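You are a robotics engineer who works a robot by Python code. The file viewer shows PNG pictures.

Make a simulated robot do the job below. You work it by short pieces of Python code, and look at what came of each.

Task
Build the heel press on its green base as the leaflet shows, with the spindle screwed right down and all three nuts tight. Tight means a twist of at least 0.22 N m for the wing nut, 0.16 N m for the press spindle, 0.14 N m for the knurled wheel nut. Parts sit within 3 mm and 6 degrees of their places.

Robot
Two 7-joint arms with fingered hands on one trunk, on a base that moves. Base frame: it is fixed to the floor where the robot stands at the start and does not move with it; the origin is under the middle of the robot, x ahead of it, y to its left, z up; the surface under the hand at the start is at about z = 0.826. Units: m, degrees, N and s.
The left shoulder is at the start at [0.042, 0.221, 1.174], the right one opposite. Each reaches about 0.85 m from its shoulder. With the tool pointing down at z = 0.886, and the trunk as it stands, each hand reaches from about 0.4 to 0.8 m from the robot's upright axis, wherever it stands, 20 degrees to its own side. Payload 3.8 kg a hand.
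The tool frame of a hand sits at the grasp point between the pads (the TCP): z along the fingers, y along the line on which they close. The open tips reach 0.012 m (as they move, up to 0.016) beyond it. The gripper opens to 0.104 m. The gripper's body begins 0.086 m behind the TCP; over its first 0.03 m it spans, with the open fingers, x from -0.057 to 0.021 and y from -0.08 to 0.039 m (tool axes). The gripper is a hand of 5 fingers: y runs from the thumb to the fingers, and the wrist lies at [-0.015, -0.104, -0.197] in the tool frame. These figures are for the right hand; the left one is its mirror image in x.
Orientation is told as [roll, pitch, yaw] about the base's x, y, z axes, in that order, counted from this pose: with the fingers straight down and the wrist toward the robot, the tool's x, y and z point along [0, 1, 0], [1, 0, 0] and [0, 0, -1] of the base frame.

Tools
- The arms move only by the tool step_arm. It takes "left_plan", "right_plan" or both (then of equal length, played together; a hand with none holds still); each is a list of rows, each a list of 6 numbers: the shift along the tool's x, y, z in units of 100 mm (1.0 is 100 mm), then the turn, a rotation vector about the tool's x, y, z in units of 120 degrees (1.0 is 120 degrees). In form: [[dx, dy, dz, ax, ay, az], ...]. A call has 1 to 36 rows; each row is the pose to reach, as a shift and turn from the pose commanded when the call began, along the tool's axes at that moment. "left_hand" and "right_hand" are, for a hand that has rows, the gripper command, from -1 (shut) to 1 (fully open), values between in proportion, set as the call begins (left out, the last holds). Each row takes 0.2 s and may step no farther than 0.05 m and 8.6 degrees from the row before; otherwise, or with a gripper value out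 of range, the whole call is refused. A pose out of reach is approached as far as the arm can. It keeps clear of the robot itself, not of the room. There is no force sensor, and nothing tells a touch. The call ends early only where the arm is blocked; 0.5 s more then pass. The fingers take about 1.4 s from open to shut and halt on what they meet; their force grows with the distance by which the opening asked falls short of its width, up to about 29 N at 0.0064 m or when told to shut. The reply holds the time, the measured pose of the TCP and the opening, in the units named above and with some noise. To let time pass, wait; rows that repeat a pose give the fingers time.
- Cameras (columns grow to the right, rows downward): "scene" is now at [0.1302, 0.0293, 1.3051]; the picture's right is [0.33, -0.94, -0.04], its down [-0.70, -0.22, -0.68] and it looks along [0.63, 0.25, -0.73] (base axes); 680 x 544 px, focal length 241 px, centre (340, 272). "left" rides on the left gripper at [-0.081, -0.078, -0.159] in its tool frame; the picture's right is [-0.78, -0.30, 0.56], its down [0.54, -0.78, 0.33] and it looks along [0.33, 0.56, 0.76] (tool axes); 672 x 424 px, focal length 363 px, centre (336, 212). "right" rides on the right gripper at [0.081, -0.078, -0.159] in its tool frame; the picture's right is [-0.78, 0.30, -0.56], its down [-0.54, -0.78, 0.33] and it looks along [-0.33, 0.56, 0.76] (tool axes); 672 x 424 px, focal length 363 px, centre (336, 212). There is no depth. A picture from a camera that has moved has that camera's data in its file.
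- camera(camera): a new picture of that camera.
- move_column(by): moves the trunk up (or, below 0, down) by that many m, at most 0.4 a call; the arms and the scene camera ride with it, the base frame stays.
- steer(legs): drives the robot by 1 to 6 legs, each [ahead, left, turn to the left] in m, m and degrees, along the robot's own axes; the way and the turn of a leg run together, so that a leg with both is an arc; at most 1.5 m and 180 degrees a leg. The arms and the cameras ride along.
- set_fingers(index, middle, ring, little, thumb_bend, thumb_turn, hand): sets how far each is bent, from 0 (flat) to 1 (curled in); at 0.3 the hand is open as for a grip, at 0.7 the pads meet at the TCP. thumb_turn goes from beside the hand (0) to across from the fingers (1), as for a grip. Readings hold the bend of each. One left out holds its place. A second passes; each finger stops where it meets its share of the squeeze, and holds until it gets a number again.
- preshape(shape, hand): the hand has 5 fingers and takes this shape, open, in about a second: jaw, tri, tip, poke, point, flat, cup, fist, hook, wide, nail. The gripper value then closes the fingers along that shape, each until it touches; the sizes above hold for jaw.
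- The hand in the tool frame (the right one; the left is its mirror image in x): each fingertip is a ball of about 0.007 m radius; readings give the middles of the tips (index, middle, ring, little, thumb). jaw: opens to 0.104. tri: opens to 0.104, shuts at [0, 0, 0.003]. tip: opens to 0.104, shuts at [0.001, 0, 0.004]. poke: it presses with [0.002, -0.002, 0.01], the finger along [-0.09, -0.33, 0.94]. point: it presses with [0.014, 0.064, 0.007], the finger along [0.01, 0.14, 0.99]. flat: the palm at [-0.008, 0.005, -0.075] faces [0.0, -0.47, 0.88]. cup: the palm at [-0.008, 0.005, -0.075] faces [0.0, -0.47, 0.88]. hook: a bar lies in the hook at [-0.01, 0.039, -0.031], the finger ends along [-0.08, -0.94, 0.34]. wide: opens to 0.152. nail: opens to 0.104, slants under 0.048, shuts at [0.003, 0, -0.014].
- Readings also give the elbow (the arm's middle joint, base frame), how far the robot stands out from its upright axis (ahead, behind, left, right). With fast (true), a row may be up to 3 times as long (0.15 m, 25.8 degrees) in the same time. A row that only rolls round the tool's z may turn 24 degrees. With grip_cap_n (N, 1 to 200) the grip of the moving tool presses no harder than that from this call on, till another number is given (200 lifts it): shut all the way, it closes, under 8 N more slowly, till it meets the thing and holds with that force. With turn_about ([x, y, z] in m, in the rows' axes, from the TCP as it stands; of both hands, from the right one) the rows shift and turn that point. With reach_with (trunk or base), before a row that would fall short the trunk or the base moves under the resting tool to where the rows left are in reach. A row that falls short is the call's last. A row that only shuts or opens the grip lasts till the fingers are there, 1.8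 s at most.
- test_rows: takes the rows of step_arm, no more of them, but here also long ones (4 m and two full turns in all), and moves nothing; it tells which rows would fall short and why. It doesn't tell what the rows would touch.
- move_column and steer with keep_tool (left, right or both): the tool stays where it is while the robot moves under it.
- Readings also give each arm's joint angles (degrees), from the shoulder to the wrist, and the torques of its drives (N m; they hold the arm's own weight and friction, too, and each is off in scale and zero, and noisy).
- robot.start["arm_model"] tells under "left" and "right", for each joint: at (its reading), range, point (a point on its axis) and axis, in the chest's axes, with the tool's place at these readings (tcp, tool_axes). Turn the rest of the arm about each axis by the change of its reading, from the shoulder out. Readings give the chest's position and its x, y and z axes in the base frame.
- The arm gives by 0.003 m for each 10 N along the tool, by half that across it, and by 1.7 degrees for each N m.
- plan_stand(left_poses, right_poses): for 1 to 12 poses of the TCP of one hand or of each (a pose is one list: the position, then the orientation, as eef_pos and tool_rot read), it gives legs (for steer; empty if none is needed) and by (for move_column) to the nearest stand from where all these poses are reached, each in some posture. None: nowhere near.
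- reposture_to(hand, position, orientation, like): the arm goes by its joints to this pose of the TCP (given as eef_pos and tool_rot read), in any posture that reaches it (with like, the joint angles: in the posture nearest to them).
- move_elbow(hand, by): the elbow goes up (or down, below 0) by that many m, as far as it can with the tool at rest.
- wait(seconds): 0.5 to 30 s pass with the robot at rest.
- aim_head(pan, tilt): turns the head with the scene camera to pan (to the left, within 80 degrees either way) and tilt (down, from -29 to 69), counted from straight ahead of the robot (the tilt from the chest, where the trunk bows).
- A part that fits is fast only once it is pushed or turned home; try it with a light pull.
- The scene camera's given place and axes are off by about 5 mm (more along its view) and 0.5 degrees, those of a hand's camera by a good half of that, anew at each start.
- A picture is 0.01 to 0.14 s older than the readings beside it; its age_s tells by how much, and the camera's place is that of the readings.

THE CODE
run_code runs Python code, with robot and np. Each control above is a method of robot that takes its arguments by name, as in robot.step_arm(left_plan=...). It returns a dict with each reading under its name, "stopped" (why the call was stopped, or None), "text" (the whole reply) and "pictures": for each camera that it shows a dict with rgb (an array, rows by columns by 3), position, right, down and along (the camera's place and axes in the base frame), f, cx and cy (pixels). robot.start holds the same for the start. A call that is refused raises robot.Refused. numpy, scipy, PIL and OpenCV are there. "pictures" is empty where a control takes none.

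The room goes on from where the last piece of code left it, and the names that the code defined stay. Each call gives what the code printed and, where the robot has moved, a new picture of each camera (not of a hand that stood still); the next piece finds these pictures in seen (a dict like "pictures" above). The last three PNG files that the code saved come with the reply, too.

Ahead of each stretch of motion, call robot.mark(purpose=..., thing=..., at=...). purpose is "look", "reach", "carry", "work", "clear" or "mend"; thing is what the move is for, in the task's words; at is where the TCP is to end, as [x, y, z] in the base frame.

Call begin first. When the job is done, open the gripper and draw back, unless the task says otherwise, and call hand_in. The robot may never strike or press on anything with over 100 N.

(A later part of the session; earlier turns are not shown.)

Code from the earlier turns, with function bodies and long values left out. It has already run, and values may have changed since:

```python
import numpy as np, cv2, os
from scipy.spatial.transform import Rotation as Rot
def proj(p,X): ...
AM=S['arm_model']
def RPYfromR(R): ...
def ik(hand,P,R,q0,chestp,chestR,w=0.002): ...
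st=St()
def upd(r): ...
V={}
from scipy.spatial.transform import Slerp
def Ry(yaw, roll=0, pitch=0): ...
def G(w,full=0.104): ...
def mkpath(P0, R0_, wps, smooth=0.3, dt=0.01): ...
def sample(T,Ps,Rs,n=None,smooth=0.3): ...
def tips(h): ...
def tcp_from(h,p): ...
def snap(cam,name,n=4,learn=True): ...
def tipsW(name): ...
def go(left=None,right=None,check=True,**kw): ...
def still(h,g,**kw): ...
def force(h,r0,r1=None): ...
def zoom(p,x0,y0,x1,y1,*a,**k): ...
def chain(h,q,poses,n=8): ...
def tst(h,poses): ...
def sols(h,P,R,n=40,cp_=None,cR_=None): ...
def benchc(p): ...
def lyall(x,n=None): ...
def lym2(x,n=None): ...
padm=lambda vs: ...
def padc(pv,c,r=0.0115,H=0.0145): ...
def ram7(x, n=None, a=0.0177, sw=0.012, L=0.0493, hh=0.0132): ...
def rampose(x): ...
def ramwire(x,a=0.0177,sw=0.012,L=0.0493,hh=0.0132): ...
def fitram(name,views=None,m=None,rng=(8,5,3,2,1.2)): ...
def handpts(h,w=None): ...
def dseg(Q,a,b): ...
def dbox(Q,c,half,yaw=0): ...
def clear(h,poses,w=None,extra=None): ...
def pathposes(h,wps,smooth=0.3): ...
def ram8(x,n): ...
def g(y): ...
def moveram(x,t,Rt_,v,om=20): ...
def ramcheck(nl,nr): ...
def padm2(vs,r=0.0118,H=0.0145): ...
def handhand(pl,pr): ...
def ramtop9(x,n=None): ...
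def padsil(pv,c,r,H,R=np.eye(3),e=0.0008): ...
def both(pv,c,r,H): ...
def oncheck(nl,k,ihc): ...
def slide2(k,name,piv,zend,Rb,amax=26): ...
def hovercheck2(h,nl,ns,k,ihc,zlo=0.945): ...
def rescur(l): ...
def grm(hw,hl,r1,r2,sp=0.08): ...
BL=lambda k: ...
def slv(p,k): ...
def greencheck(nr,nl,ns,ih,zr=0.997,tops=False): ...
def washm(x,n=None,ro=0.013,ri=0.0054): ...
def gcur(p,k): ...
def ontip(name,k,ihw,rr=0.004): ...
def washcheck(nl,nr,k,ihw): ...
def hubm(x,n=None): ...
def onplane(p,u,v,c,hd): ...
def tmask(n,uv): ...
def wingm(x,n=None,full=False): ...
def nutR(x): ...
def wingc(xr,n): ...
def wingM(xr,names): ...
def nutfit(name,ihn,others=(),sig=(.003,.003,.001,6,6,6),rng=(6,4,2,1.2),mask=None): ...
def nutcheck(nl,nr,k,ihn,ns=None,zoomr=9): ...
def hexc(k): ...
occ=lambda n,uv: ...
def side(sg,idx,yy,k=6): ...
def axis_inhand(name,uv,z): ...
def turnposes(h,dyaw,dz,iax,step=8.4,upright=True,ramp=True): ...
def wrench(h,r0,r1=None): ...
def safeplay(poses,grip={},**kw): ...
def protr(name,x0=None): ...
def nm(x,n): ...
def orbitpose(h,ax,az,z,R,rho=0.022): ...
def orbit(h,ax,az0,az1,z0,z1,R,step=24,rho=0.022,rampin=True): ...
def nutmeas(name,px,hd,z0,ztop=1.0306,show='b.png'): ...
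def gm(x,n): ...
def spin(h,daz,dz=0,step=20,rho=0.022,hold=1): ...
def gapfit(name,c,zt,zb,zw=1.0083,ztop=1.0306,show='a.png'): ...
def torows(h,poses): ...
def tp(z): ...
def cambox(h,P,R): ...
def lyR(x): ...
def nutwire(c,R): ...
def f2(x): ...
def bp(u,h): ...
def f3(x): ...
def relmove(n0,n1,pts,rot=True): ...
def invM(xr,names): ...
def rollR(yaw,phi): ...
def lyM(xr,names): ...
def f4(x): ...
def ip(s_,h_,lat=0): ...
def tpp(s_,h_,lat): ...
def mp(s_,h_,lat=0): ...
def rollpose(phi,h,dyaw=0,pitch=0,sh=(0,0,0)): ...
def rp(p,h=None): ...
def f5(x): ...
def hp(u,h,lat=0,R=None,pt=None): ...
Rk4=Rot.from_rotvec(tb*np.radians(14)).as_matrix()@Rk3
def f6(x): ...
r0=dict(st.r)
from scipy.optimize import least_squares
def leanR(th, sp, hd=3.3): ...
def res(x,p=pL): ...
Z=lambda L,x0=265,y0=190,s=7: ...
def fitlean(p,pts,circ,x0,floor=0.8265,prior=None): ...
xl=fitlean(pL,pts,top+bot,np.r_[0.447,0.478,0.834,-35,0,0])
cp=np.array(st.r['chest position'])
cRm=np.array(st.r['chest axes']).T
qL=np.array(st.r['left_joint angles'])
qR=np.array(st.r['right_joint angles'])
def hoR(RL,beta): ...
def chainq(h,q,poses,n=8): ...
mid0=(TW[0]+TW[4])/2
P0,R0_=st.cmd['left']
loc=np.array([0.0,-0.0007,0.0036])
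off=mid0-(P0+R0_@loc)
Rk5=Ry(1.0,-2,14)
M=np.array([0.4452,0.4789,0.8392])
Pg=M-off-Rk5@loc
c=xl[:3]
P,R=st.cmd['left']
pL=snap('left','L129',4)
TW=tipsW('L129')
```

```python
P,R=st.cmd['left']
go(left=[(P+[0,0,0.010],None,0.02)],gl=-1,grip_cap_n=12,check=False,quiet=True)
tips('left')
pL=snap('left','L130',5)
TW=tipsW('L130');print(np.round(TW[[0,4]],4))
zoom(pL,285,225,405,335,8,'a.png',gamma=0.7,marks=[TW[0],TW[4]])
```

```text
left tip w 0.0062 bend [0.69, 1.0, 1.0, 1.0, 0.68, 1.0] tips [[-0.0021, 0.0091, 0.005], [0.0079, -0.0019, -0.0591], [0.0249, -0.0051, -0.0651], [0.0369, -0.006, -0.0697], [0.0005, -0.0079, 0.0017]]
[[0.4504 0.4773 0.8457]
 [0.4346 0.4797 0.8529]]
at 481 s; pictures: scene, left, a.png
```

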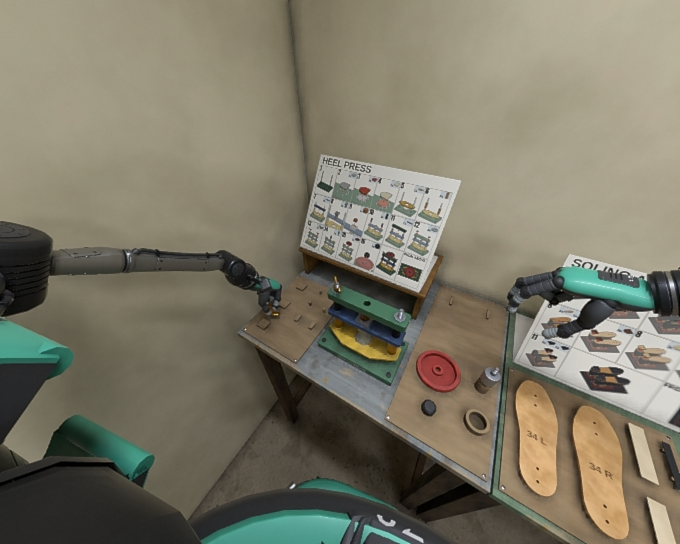

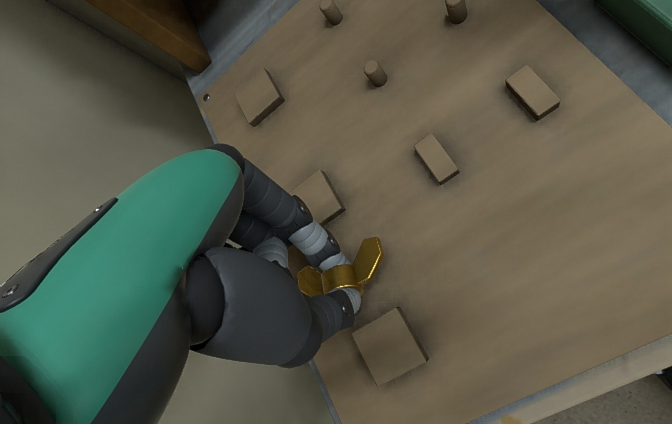

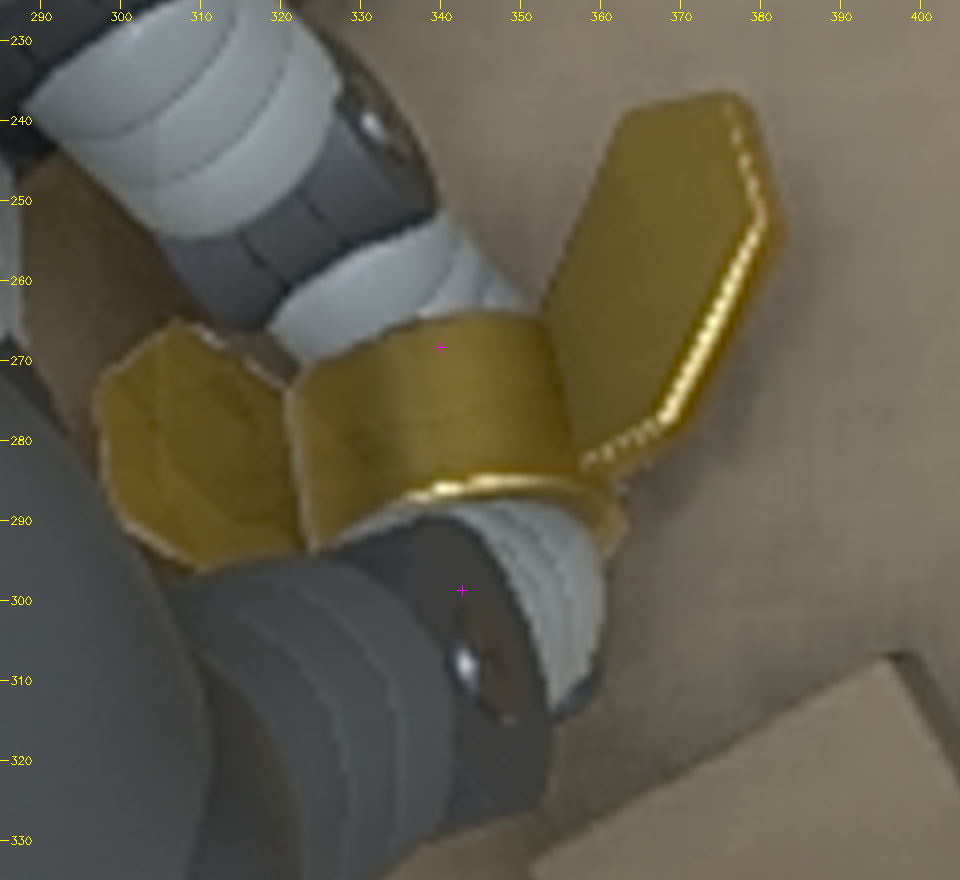

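```python
t=-0.0017
pts=[([.018,t,.0105],(362.8,239)),([.025,t,.0088],(376,237)),([.0254,t,-.001],(380,251.5)),([.016,t,-.0098],(368.5,277.5)),([.0102,t,-.011],(358,283)),([.0095,t,-.0005],(352.5,264.5)),
([-.018,t,.0105],(306.5,265.3)),([-.025,t,.0088],(297,274)),([-.0254,t,-.001],(298.5,287)),([-.016,t,-.0098],(309,296.5))]
circ=[([(323,271),(330,267),(340,264.2),(348,263.7)],0,0.01),([(338,286.5),(348,285),(357,286.5),(363,291)],-0.012,0.0099)]
mid=(TW[0]+TW[4])/2
def pri(x):
    R=leanR(*x[3:6]);return (x[:3]-0.006*R[:,2]-mid)/0.0012
xh=fitlean(pL,pts,circ,np.r_[0.448,0.478,0.848,-18,0,0],floor=None,prior=pri)
R=leanR(*xh[3:]);c=xh[:3]
zoom(pL,285,225,405,335,8,'a.png',gamma=0.7,marks=nutwire(c,R))
Pv,Rv=tcp_from('left',V['L130']['raw'])
nin=(Rv.T@(c-Pv),Rv.T@R);print(np.round(nin[0],4));print(np.round(nin[1],3))
print(st.r['right_shape'],st.r['right_width'])
```

```text
[  0.4487   0.4779   0.848  -16.0484   0.3474  -6.258 ] block frame [28.9 -1.2 21.5] res 0.65
[-0.0016  0.0069  0.0031]
[[-0.99   0.066 -0.123]
 [-0.126 -0.036  0.991]
 [ 0.061  0.997  0.044]]
tri 0.0502
at 481 s; pictures: a.png
```

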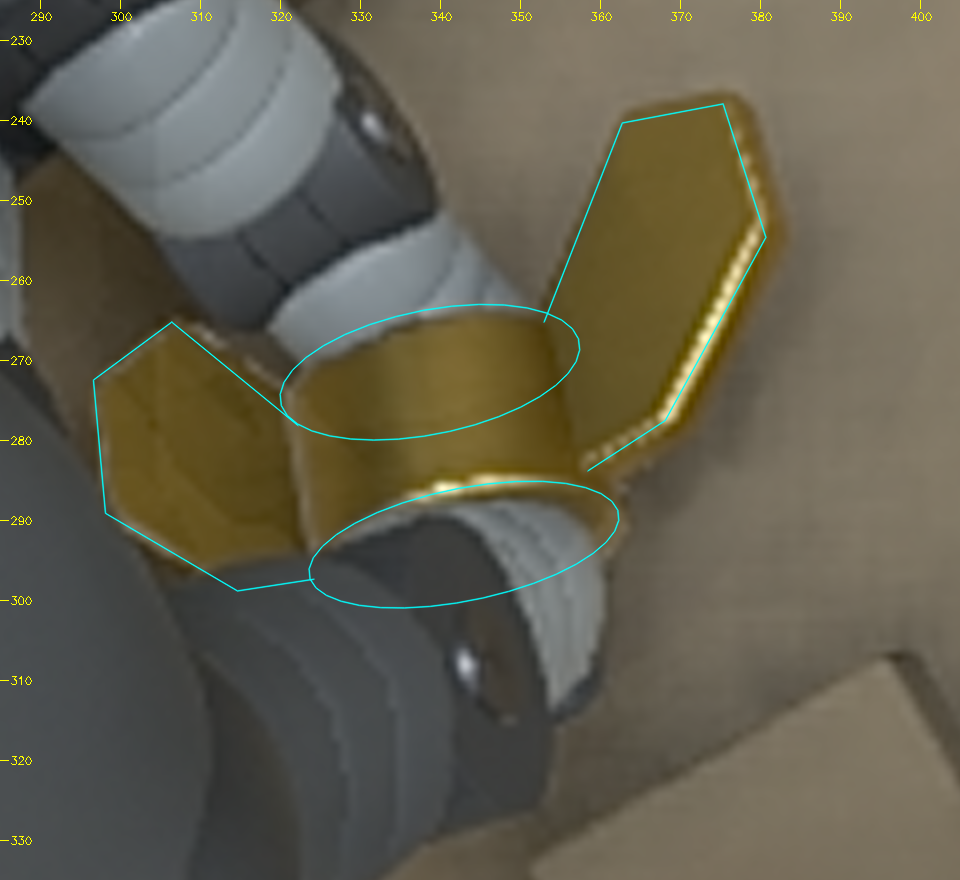

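```python
PH=np.array([0.50,0.36,1.09]);RH=Ry(18,0,-70)
cN=PH+RH@nin[0];RN=RH@nin[1]
BETA=33;locR=np.array([0.0,-0.0005,0.0035])
def wingpinch(cN,RN,beta=BETA,r=0.020,z=0.002):
    y=RN[:,1];zz=-np.cos(np.radians(beta))*RN[:,2]-np.sin(np.radians(beta))*RN[:,0];R=np.stack([np.cross(y,zz),y,zz],1)
    return cN+RN@[r,0,z]-R@locR,R
PR_,RR_=wingpinch(cN,RN);print(np.round(PR_,4),np.round(RPYfromR(RR_),1))
wl=[(np.array([0.448,0.47,0.92]),Ry(10,0,6),0.10),(np.array([0.475,0.425,1.04]),Ry(18,0,-30),0.14),(PH,RH,0.12)]
wr=[(np.array([0.545,0.10,1.16]),Ry(52,24,0),0.14),(PR_-RR_[:,2]*0.045,RR_,0.12)]
pl=pathposes('left',wl);pr=pathposes('right',wr);print(len(pl),len(pr))
clear('left',pl);clear('right',pr,w=0.016)
n=max(len(pl),len(pr));pl=sample(*mkpath(*st.cmd['left'],wl),n=n,smooth=0.3);pr=sample(*mkpath(*st.cmd['right'],wr),n=n,smooth=0.3)
handhand(pl,pr)
print(robot.test_rows(left_plan=torows('left',pl),right_plan=torows('right',pr+[]))['text'][:900])
print(robot.test_rows(right_plan=torows('right',pr+[(PR_,RR_)]))['text'][:600])
```

```text
[0.5149 0.3398 1.0967] [41.6 22.  22.1]
16 18
left clear mm (row,pt) {'postL': (80, 15, 23), 'postR': (165, 15, 28), 'blue': (130, 15, 23), 'shelf': (148, 0, 10), 'leaflet': (126, 1, 4), 'green': (76, 15, 23), 'yellow': (169, 2, 0), 'base': (163, 0, 0)}
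right clear mm (row,pt) {'postL': (86, 15, 6), 'postR': (108, 9, 20), 'blue': (169, 17, 6), 'shelf': (182, 17, 16), 'leaflet': (136, 17, 18), 'green': (104, 17, 6), 'yellow': (239, 17, 6), 'base': (263, 17, 6)}
hand-hand [445. 418. 388. 359. 329. 299. 270. 244. 222. 203. 181. 159. 143. 127.
 101.  70.  41.  30.]
every row is in reach
left fingertips at the last pose, as now bent (base frame): [[0.507, 0.361, 1.097], [0.444, 0.351, 1.108], [0.432, 0.365, 1.108], [0.424, 0.375, 1.109], [0.499, 0.361, 1.082]]
right fingertips at the last pose, as now bent (base frame): [[0.563, 0.337, 1.118], [0.564, 0.324, 1.108], [0.562, 0.266, 1.154], [0.564, 0.254, 1.151], [0.508, 0.307, 1.138]]
every row is in reach
right fingertips at the last pose, as now bent (base frame): [[0.54, 0.36, 1.087], [0.541, 0.347, 1.077], [0.539, 0.289, 1.123], [0.541, 0.277, 1.12], [0.485, 0.33, 1.107]]
at 481 s; pictures: scene
```

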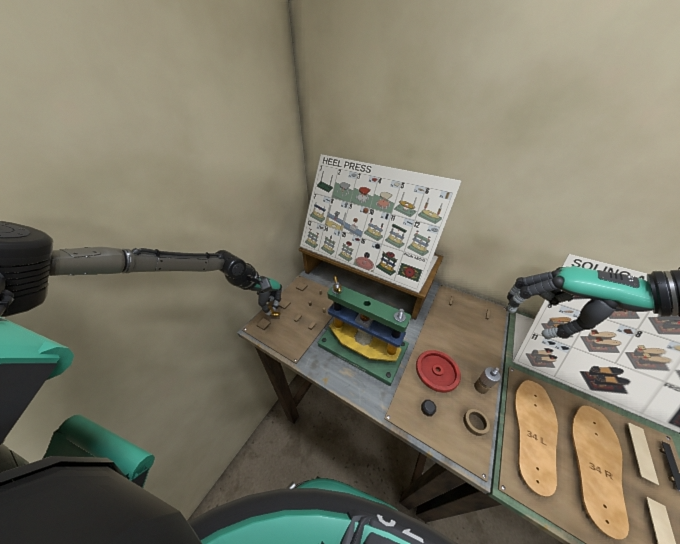

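```python
robot.mark(purpose='mend',thing='wing nut',at=list(map(float,PR_)))
upd(robot.preshape(shape='tip',hand='right'))
wr[-1]=(PR_-RR_[:,2]*0.032,RR_,0.10)
go(left=wl,right=wr,gr=G(0.016))
tips('left');tips('right')
pL=snap('left','L131',5);pR=snap('right','R67',5)
Pv,Rv=tcp_from('left',V['L131']['raw']);cN=Pv+Rv@nin[0];RN=Rv@nin[1]
u=proj(pR,cN);zoom(pR,u[0]-70,u[1]-60,u[0]+70,u[1]+60,7,'b.png',gamma=0.7,marks=nutwire(cN,RN))
zoom(pL,285,180,445,335,6,'a.png',gamma=0.7,marks=nutwire(cN,RN)+[q for q in tipsW('R67')[[0,4]]])
```

```text
t=486.4 stopped=None
 left pos [0.4996 0.3617 1.0896] rot [0.2, -69.9, 17.7] w 0.0051 err(mm) [-0.4  1.7 -0.4] (deg) [ 0.   0.1 -0.1]
   q [75.8, 72.6, -120.7, 123.3, -61.1, -79.9, 129.5] tq [8.91, 2.56, 6.52, 1.87, -0.77, -0.69, 0.07] elbow [0.0872, 0.4851, 1.2539]
 right pos [0.5315 0.3228 1.1181] rot [41.5, 21.9, 22.2] w 0.0168 err(mm) [ 0.3 -0.6 -0.7] (deg) [-0.1 -0.1  0.1]
   q [84.1, 2.6, -81.9, 67.0, 81.5, -55.4, 77.1] tq [25.73, -0.37, 10.51, 2.29, 0.07, 1.24, 0.21] elbow [0.4469, -0.1419, 1.2654]
 TEXT: ["left joints allow a turn about the tool's z of: [90.0, -190.0]", "right joints allow a turn about the tool's z of: [50.0, -90.0]"]
left tip w 0.0051 bend [0.69, 1.0, 1.0, 1.0, 0.69, 1.0] tips [[-0.002, 0.0083, 0.004], [0.0079, -0.0019, -0.0591], [0.0245, -0.0047, -0.0655], [0.0369, -0.006, -0.0697], [-0.0017, -0.0075, 0.0025]]
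right tip w 0.0168 bend [0.64, 0.93, 0.95, 0.96, 0.64, 1.0] tips [[0.0013, 0.0127, 0.0038], [-0.0093, -0.0045, -0.0462], [-0.0244, -0.0072, -0.0549], [-0.0368, -0.0084, -0.0625], [0.0006, -0.0157, 0.003]]
at 486 s; pictures: scene, right, left, b.png, a.png
```

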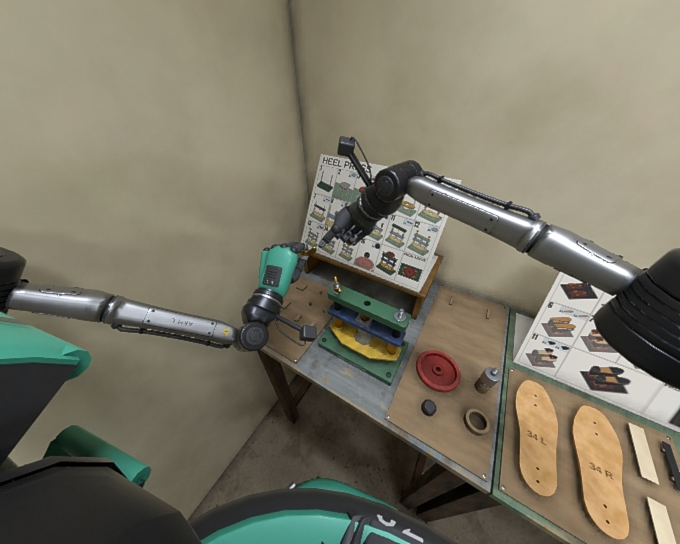

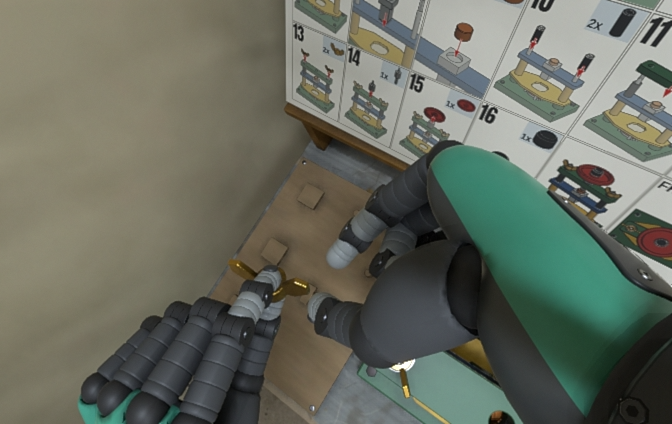

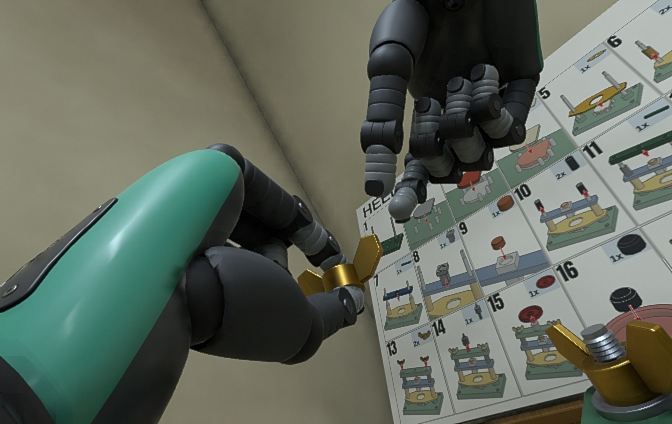

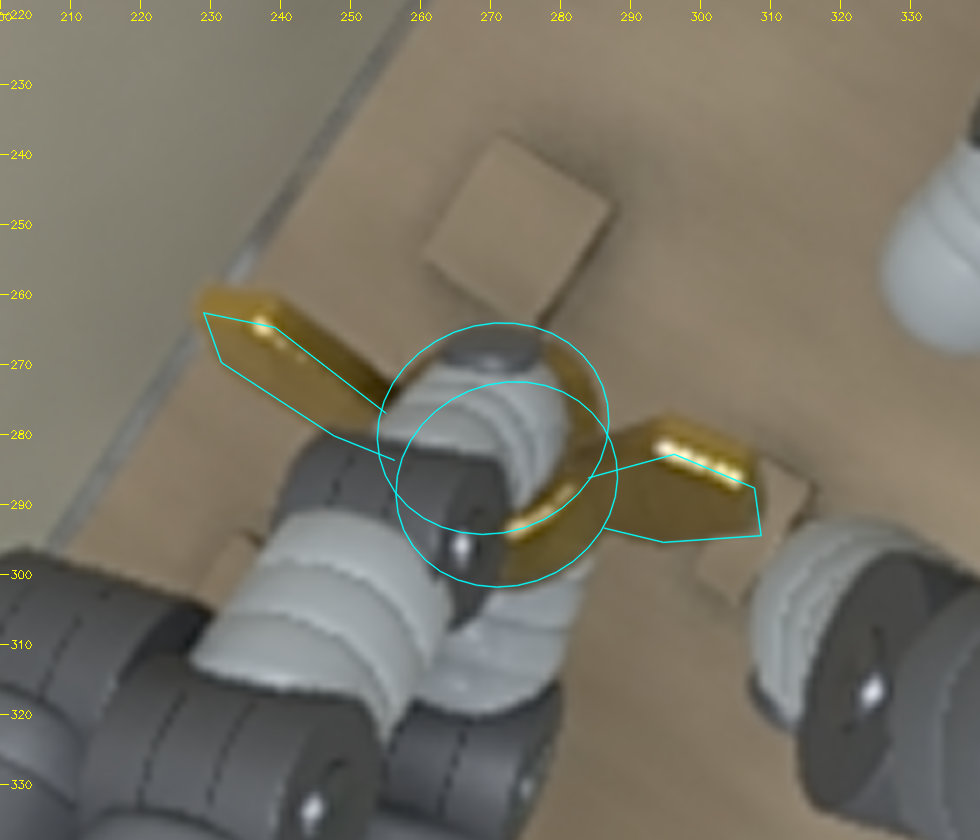

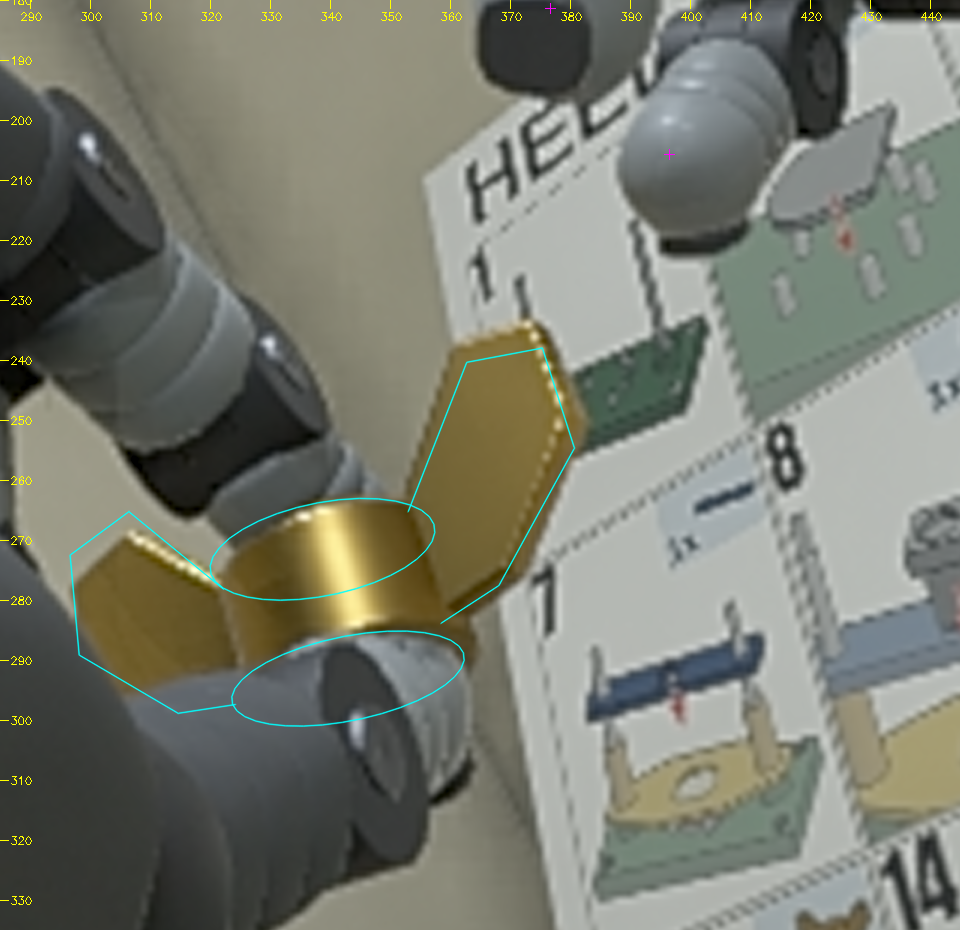

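```python
print(u)
t=-0.0014
ptsL=[([.018,t,.0103],(360.5,238.7)),([.0248,t,.0086],(373.3,235)),([.0252,t,-.001],(378.5,250.8)),([.0095,t,-.0005],(353.3,263.3)),([-.018,t,.0103],(307.2,269.5)),([-.025,t,.0088],(297.3,278.3))]
ptsR=[([.018,t,.0103],(294.6,282)),([.0248,t,.0086],(306,286.1)),([.0254,t,-.001],(308.6,294.4)),([.016,t,-.0098],(295,295.4)),([-.018,t,.0103],(237.4,264.4)),([-.025,t,.0088],(228.1,261.6)),([-.0254,t,-.001],(231.4,269.4))]
def res(x):
    R=Rot.from_rotvec(np.radians(x[3:6])).as_matrix()@RN;c=cN+x[:3]/1e3;o=[]
    for q,uv in ptsL:o+=list(proj(pL,R@q+c)-uv)
    for q,uv in ptsR:o+=list(proj(pR,R@q+c+x[6:9]/1e3)-uv)
    return np.r_[o,x[:3]/1.0,x[6:9]/1.0]
s=least_squares(res,np.zeros(9));x=s.x;print(np.round(x,2),np.round(np.abs(s.fun).mean(),2))
RN2=Rot.from_rotvec(np.radians(x[3:6])).as_matrix()@RN;cNL=cN+x[:3]/1e3;cNR=cNL+x[6:9]/1e3
TW=tipsW('R67');midR=(TW[0]+TW[4])/2;P0,R0_=st.cmd['right'];locR=(np.array(st.r['right_fingertips'][0])+st.r['right_fingertips'][4])/2
offR=midR-(P0+R0_@locR);print('off',np.round(offR,4),np.round(locR,4))
PR_,RR_=wingpinch(cNR,RN2,beta=35,r=0.0198,z=0.002);PR_=PR_-offR;print(np.round(PR_,4),np.round(RPYfromR(RR_),1))
go(right=[(PR_-RR_[:,2]*0.016,RR_,0.04),(PR_,RR_,0.025)])
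pL=snap('left','L132',5);pR=snap('right','R68',5)
TW=tipsW('R68');print('balls in nut frame',np.round((TW[[0,4]]-cNR)@RN2*1e3,1))
u=proj(pR,cNR);zoom(pR,u[0]-60,u[1]-60,u[0]+80,u[1]+60,7,'b.png',gamma=0.7,marks=nutwire(cNR,RN2)+list(TW[[0,4]]))
zoom(pL,285,180,445,335,6,'a.png',gamma=0.7,marks=nutwire(cNL,RN2)+list(TW[[0,4]]-x[6:9]/1e3))
```

```text
[270.44609144 278.76609871]
[ 0.02 -0.13 -0.11 -5.31 -0.76  0.43 -0.16  0.09  1.03] 0.46
off [-0.0004 -0.0004 -0.0003] [ 0.0009 -0.0015  0.0034]
[0.516  0.3411 1.0979] [38.  23.4 20.4]
t=488.1 stopped=None
 right pos [0.515  0.3399 1.0988] rot [37.9, 23.1, 20.2] w 0.0168 err(mm) [-1.  -1.2  0.9] (deg) [ 0.  -0.3 -0.1]
   q [84.0, -3.0, -83.9, 62.2, 79.9, -57.2, 79.1] tq [24.72, -0.52, 9.97, 1.76, 0.1, 1.14, 0.2] elbow [0.4359, -0.1156, 1.2633]
 TEXT: ["right joints allow a turn about the tool's z of: [40.0, -80.0]"]
balls in nut frame [[ 20.   14.9   2.3]
 [ 21.  -13.5   2.6]]
at 488 s; pictures: scene, right, b.png, a.png
```

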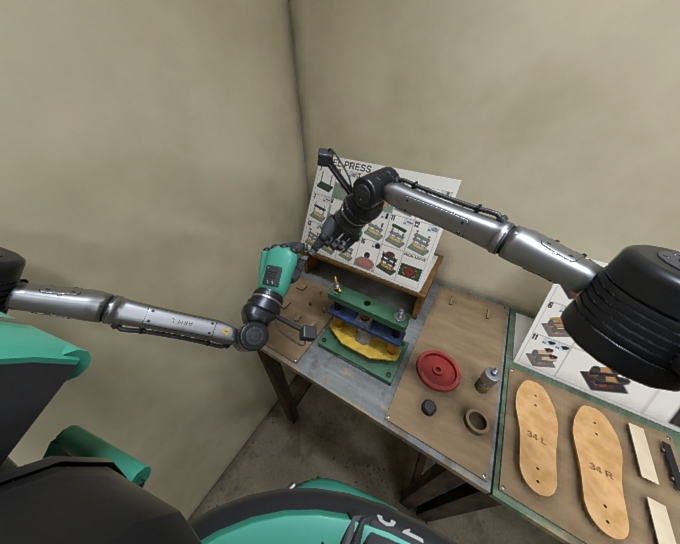

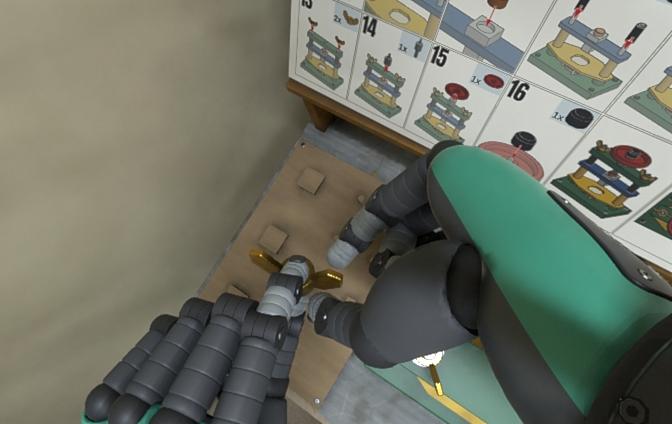

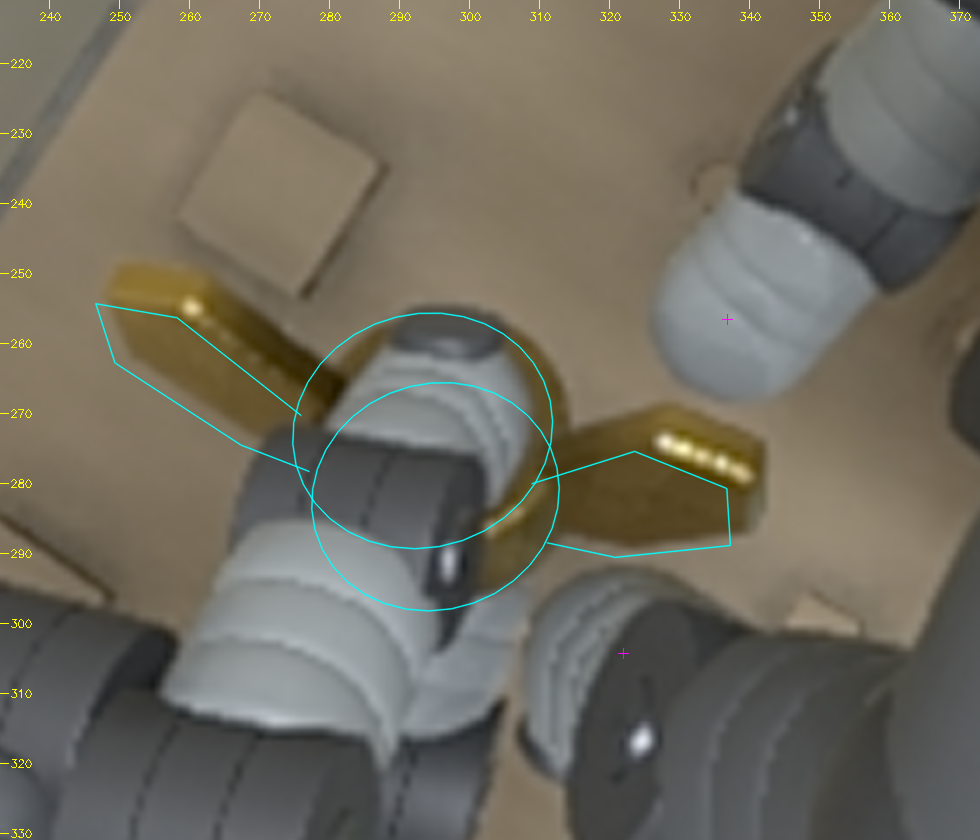

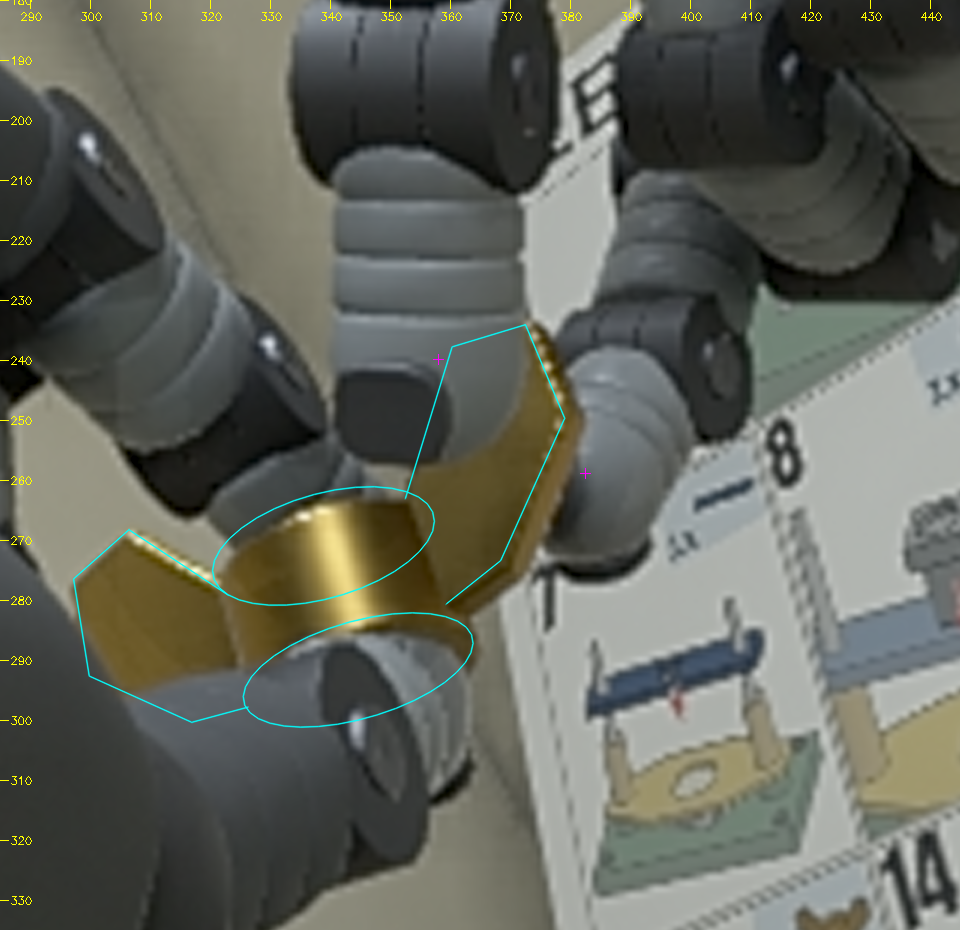

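```python
still('right',-1,grip_cap_n=16)
tips('right');tips('left')
pL=snap('left','L133',5);pR=snap('right','R69',5)
TW=tipsW('R69');print('balls in nut frame',np.round((TW[[0,4]]-cNR)@RN2*1e3,1))
u=proj(pR,cNR);zoom(pR,u[0]-60,u[1]-60,u[0]+80,u[1]+60,7,'b.png',gamma=0.7,marks=list(TW[[0,4]]))
zoom(pL,285,180,445,335,6,'a.png',gamma=0.7,marks=nutwire(cNL,RN2)+list(TW[[0,4]]-x[6:9]/1e3))
```

```text
t=489.6 stopped=None
 right pos [0.5151 0.3402 1.0992] rot [37.9, 23.1, 20.2] w 0.0010 err(mm) [-0.9 -0.9  1.3] (deg) [ 0.  -0.3 -0.1]
   q [84.1, -3.1, -83.8, 62.2, 79.9, -57.2, 79.1] tq [24.84, -0.73, 10.06, 1.34, 0.09, 0.73, 0.14] elbow [0.4359, -0.1156, 1.2633]
 TEXT: ["right joints allow a turn about the tool's z of: [40.0, -80.0]"]
right tip w 0.001 bend [0.7, 0.96, 0.98, 0.99, 0.7, 1.0] tips [[0.0016, 0.0063, 0.0042], [-0.0091, -0.0025, -0.0521], [-0.0251, -0.0072, -0.0597], [-0.0354, -0.0072, -0.0649], [-0.0014, -0.0061, 0.0016]]
left tip w 0.0051 bend [0.69, 1.0, 1.0, 1.0, 0.69, 1.0] tips [[-0.0027, 0.0084, 0.0034], [0.0079, -0.0019, -0.0591], [0.0245, -0.0047, -0.0655], [0.0369, -0.006, -0.0697], [-0.0017, -0.0075, 0.0025]]
balls in nut frame [[19.3  8.5  2.6]
 [23.2 -4.   3. ]]
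at 490 s; pictures: scene, right, b.png, a.png
```

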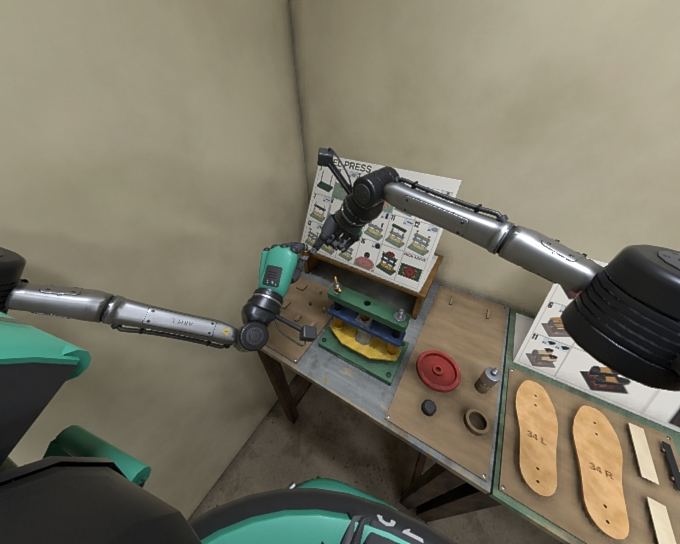

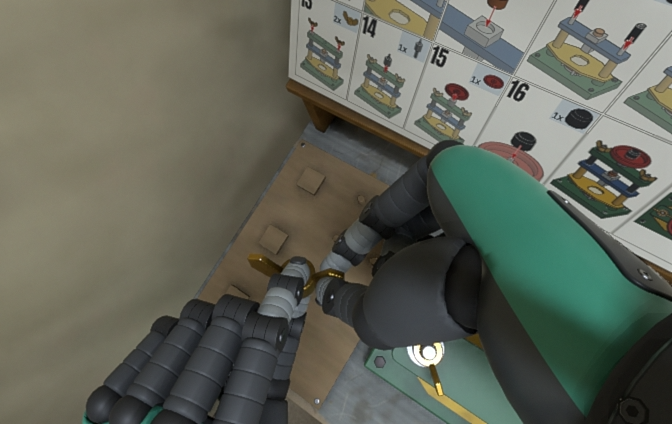

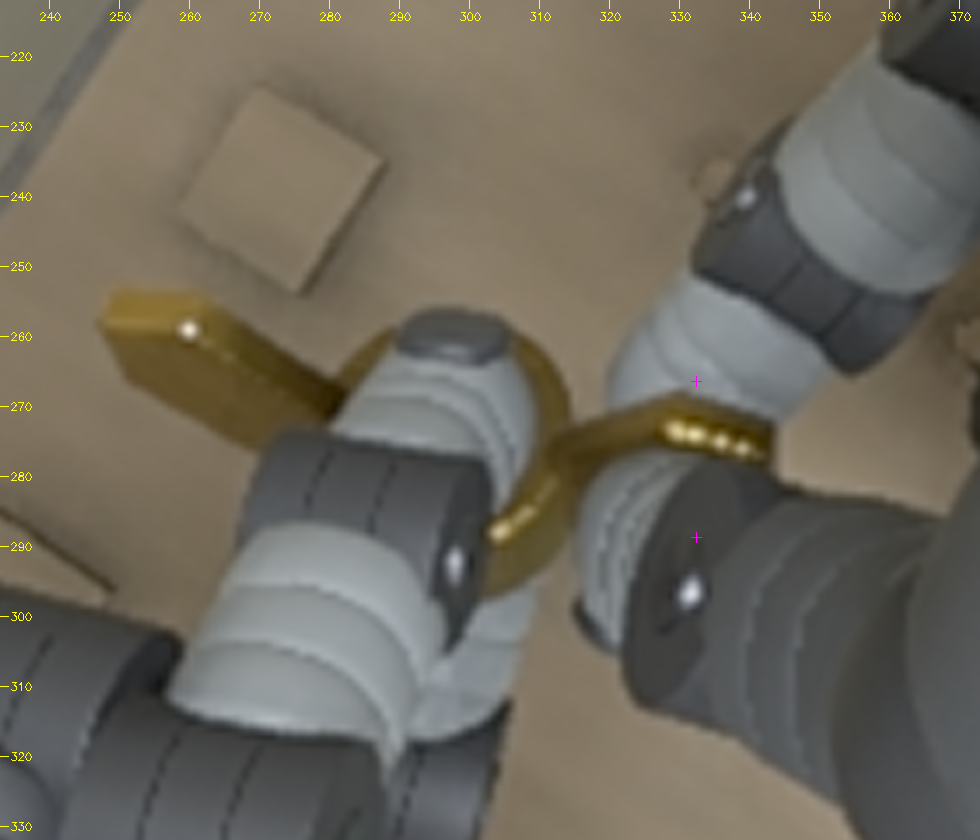

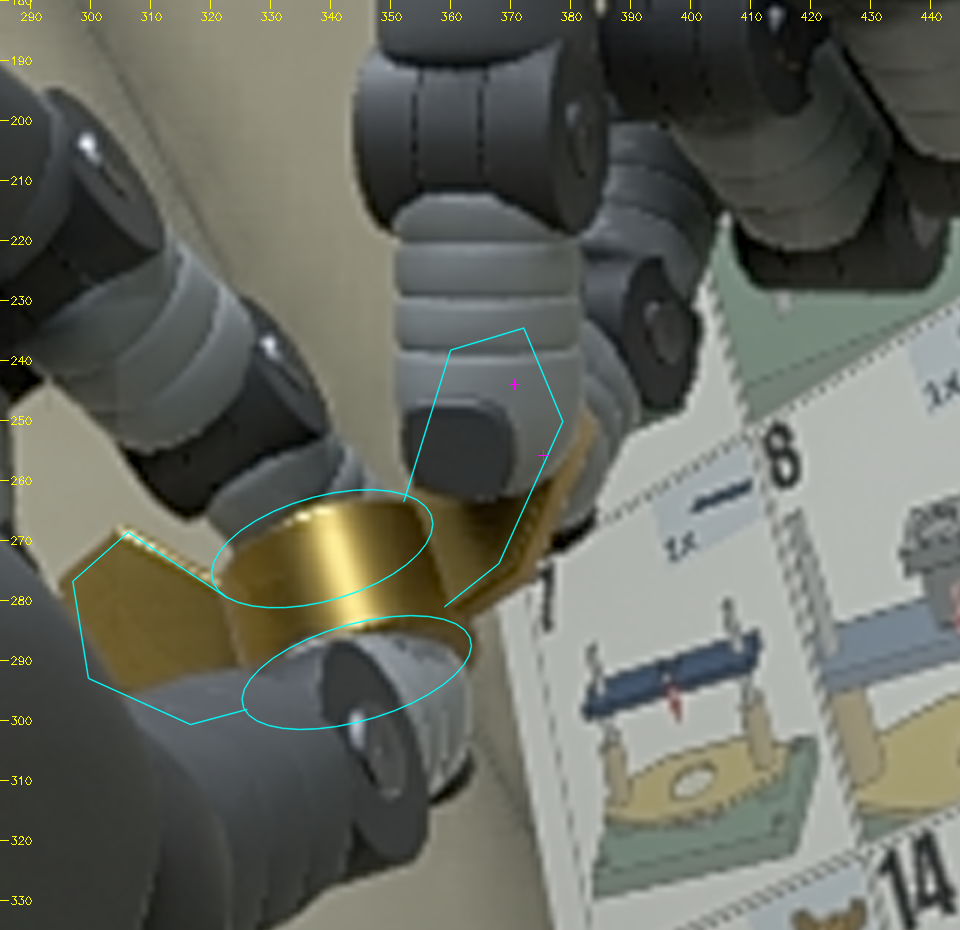

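```python
still('left',G(0.016))
tips('right');tips('left')
pL=snap('left','L134',5);pR=snap('right','R70',5)
zoom(pR,235,211,375,331,7,'b.png',gamma=0.7)
zoom(pL,285,180,445,335,6,'a.png',gamma=0.7,marks=nutwire(cNL,RN2))
```

```text
t=491.1 stopped=None
 left pos [0.4995 0.3621 1.0894] rot [0.4, -69.6, 17.8] w 0.0151 err(mm) [-0.5  2.1 -0.6] (deg) [0.  0.4 0.2]
   q [75.8, 72.7, -120.7, 123.3, -61.0, -79.9, 129.5] tq [8.77, 1.84, 6.71, 1.99, -0.79, -0.8, -0.01] elbow [0.0877, 0.4855, 1.2568]
 TEXT: ["left joints allow a turn about the tool's z of: [90.0, -190.0]"]
right tip w 0.0017 bend [0.7, 1.0, 1.0, 1.0, 0.69, 1.0] tips [[0.0009, 0.006, 0.0044], [-0.0088, -0.0024, -0.0596], [-0.0246, -0.005, -0.0648], [-0.0369, -0.0059, -0.0711], [-0.0012, -0.0066, 0.0021]]
left tip w 0.0151 bend [0.65, 1.0, 1.0, 1.0, 0.64, 1.0] tips [[-0.0022, 0.0129, 0.0049], [0.0079, -0.0019, -0.0591], [0.0245, -0.0047, -0.0655], [0.0369, -0.006, -0.0697], [-0.0022, -0.014, 0.0029]]
at 491 s; pictures: scene, left, b.png, a.png
```

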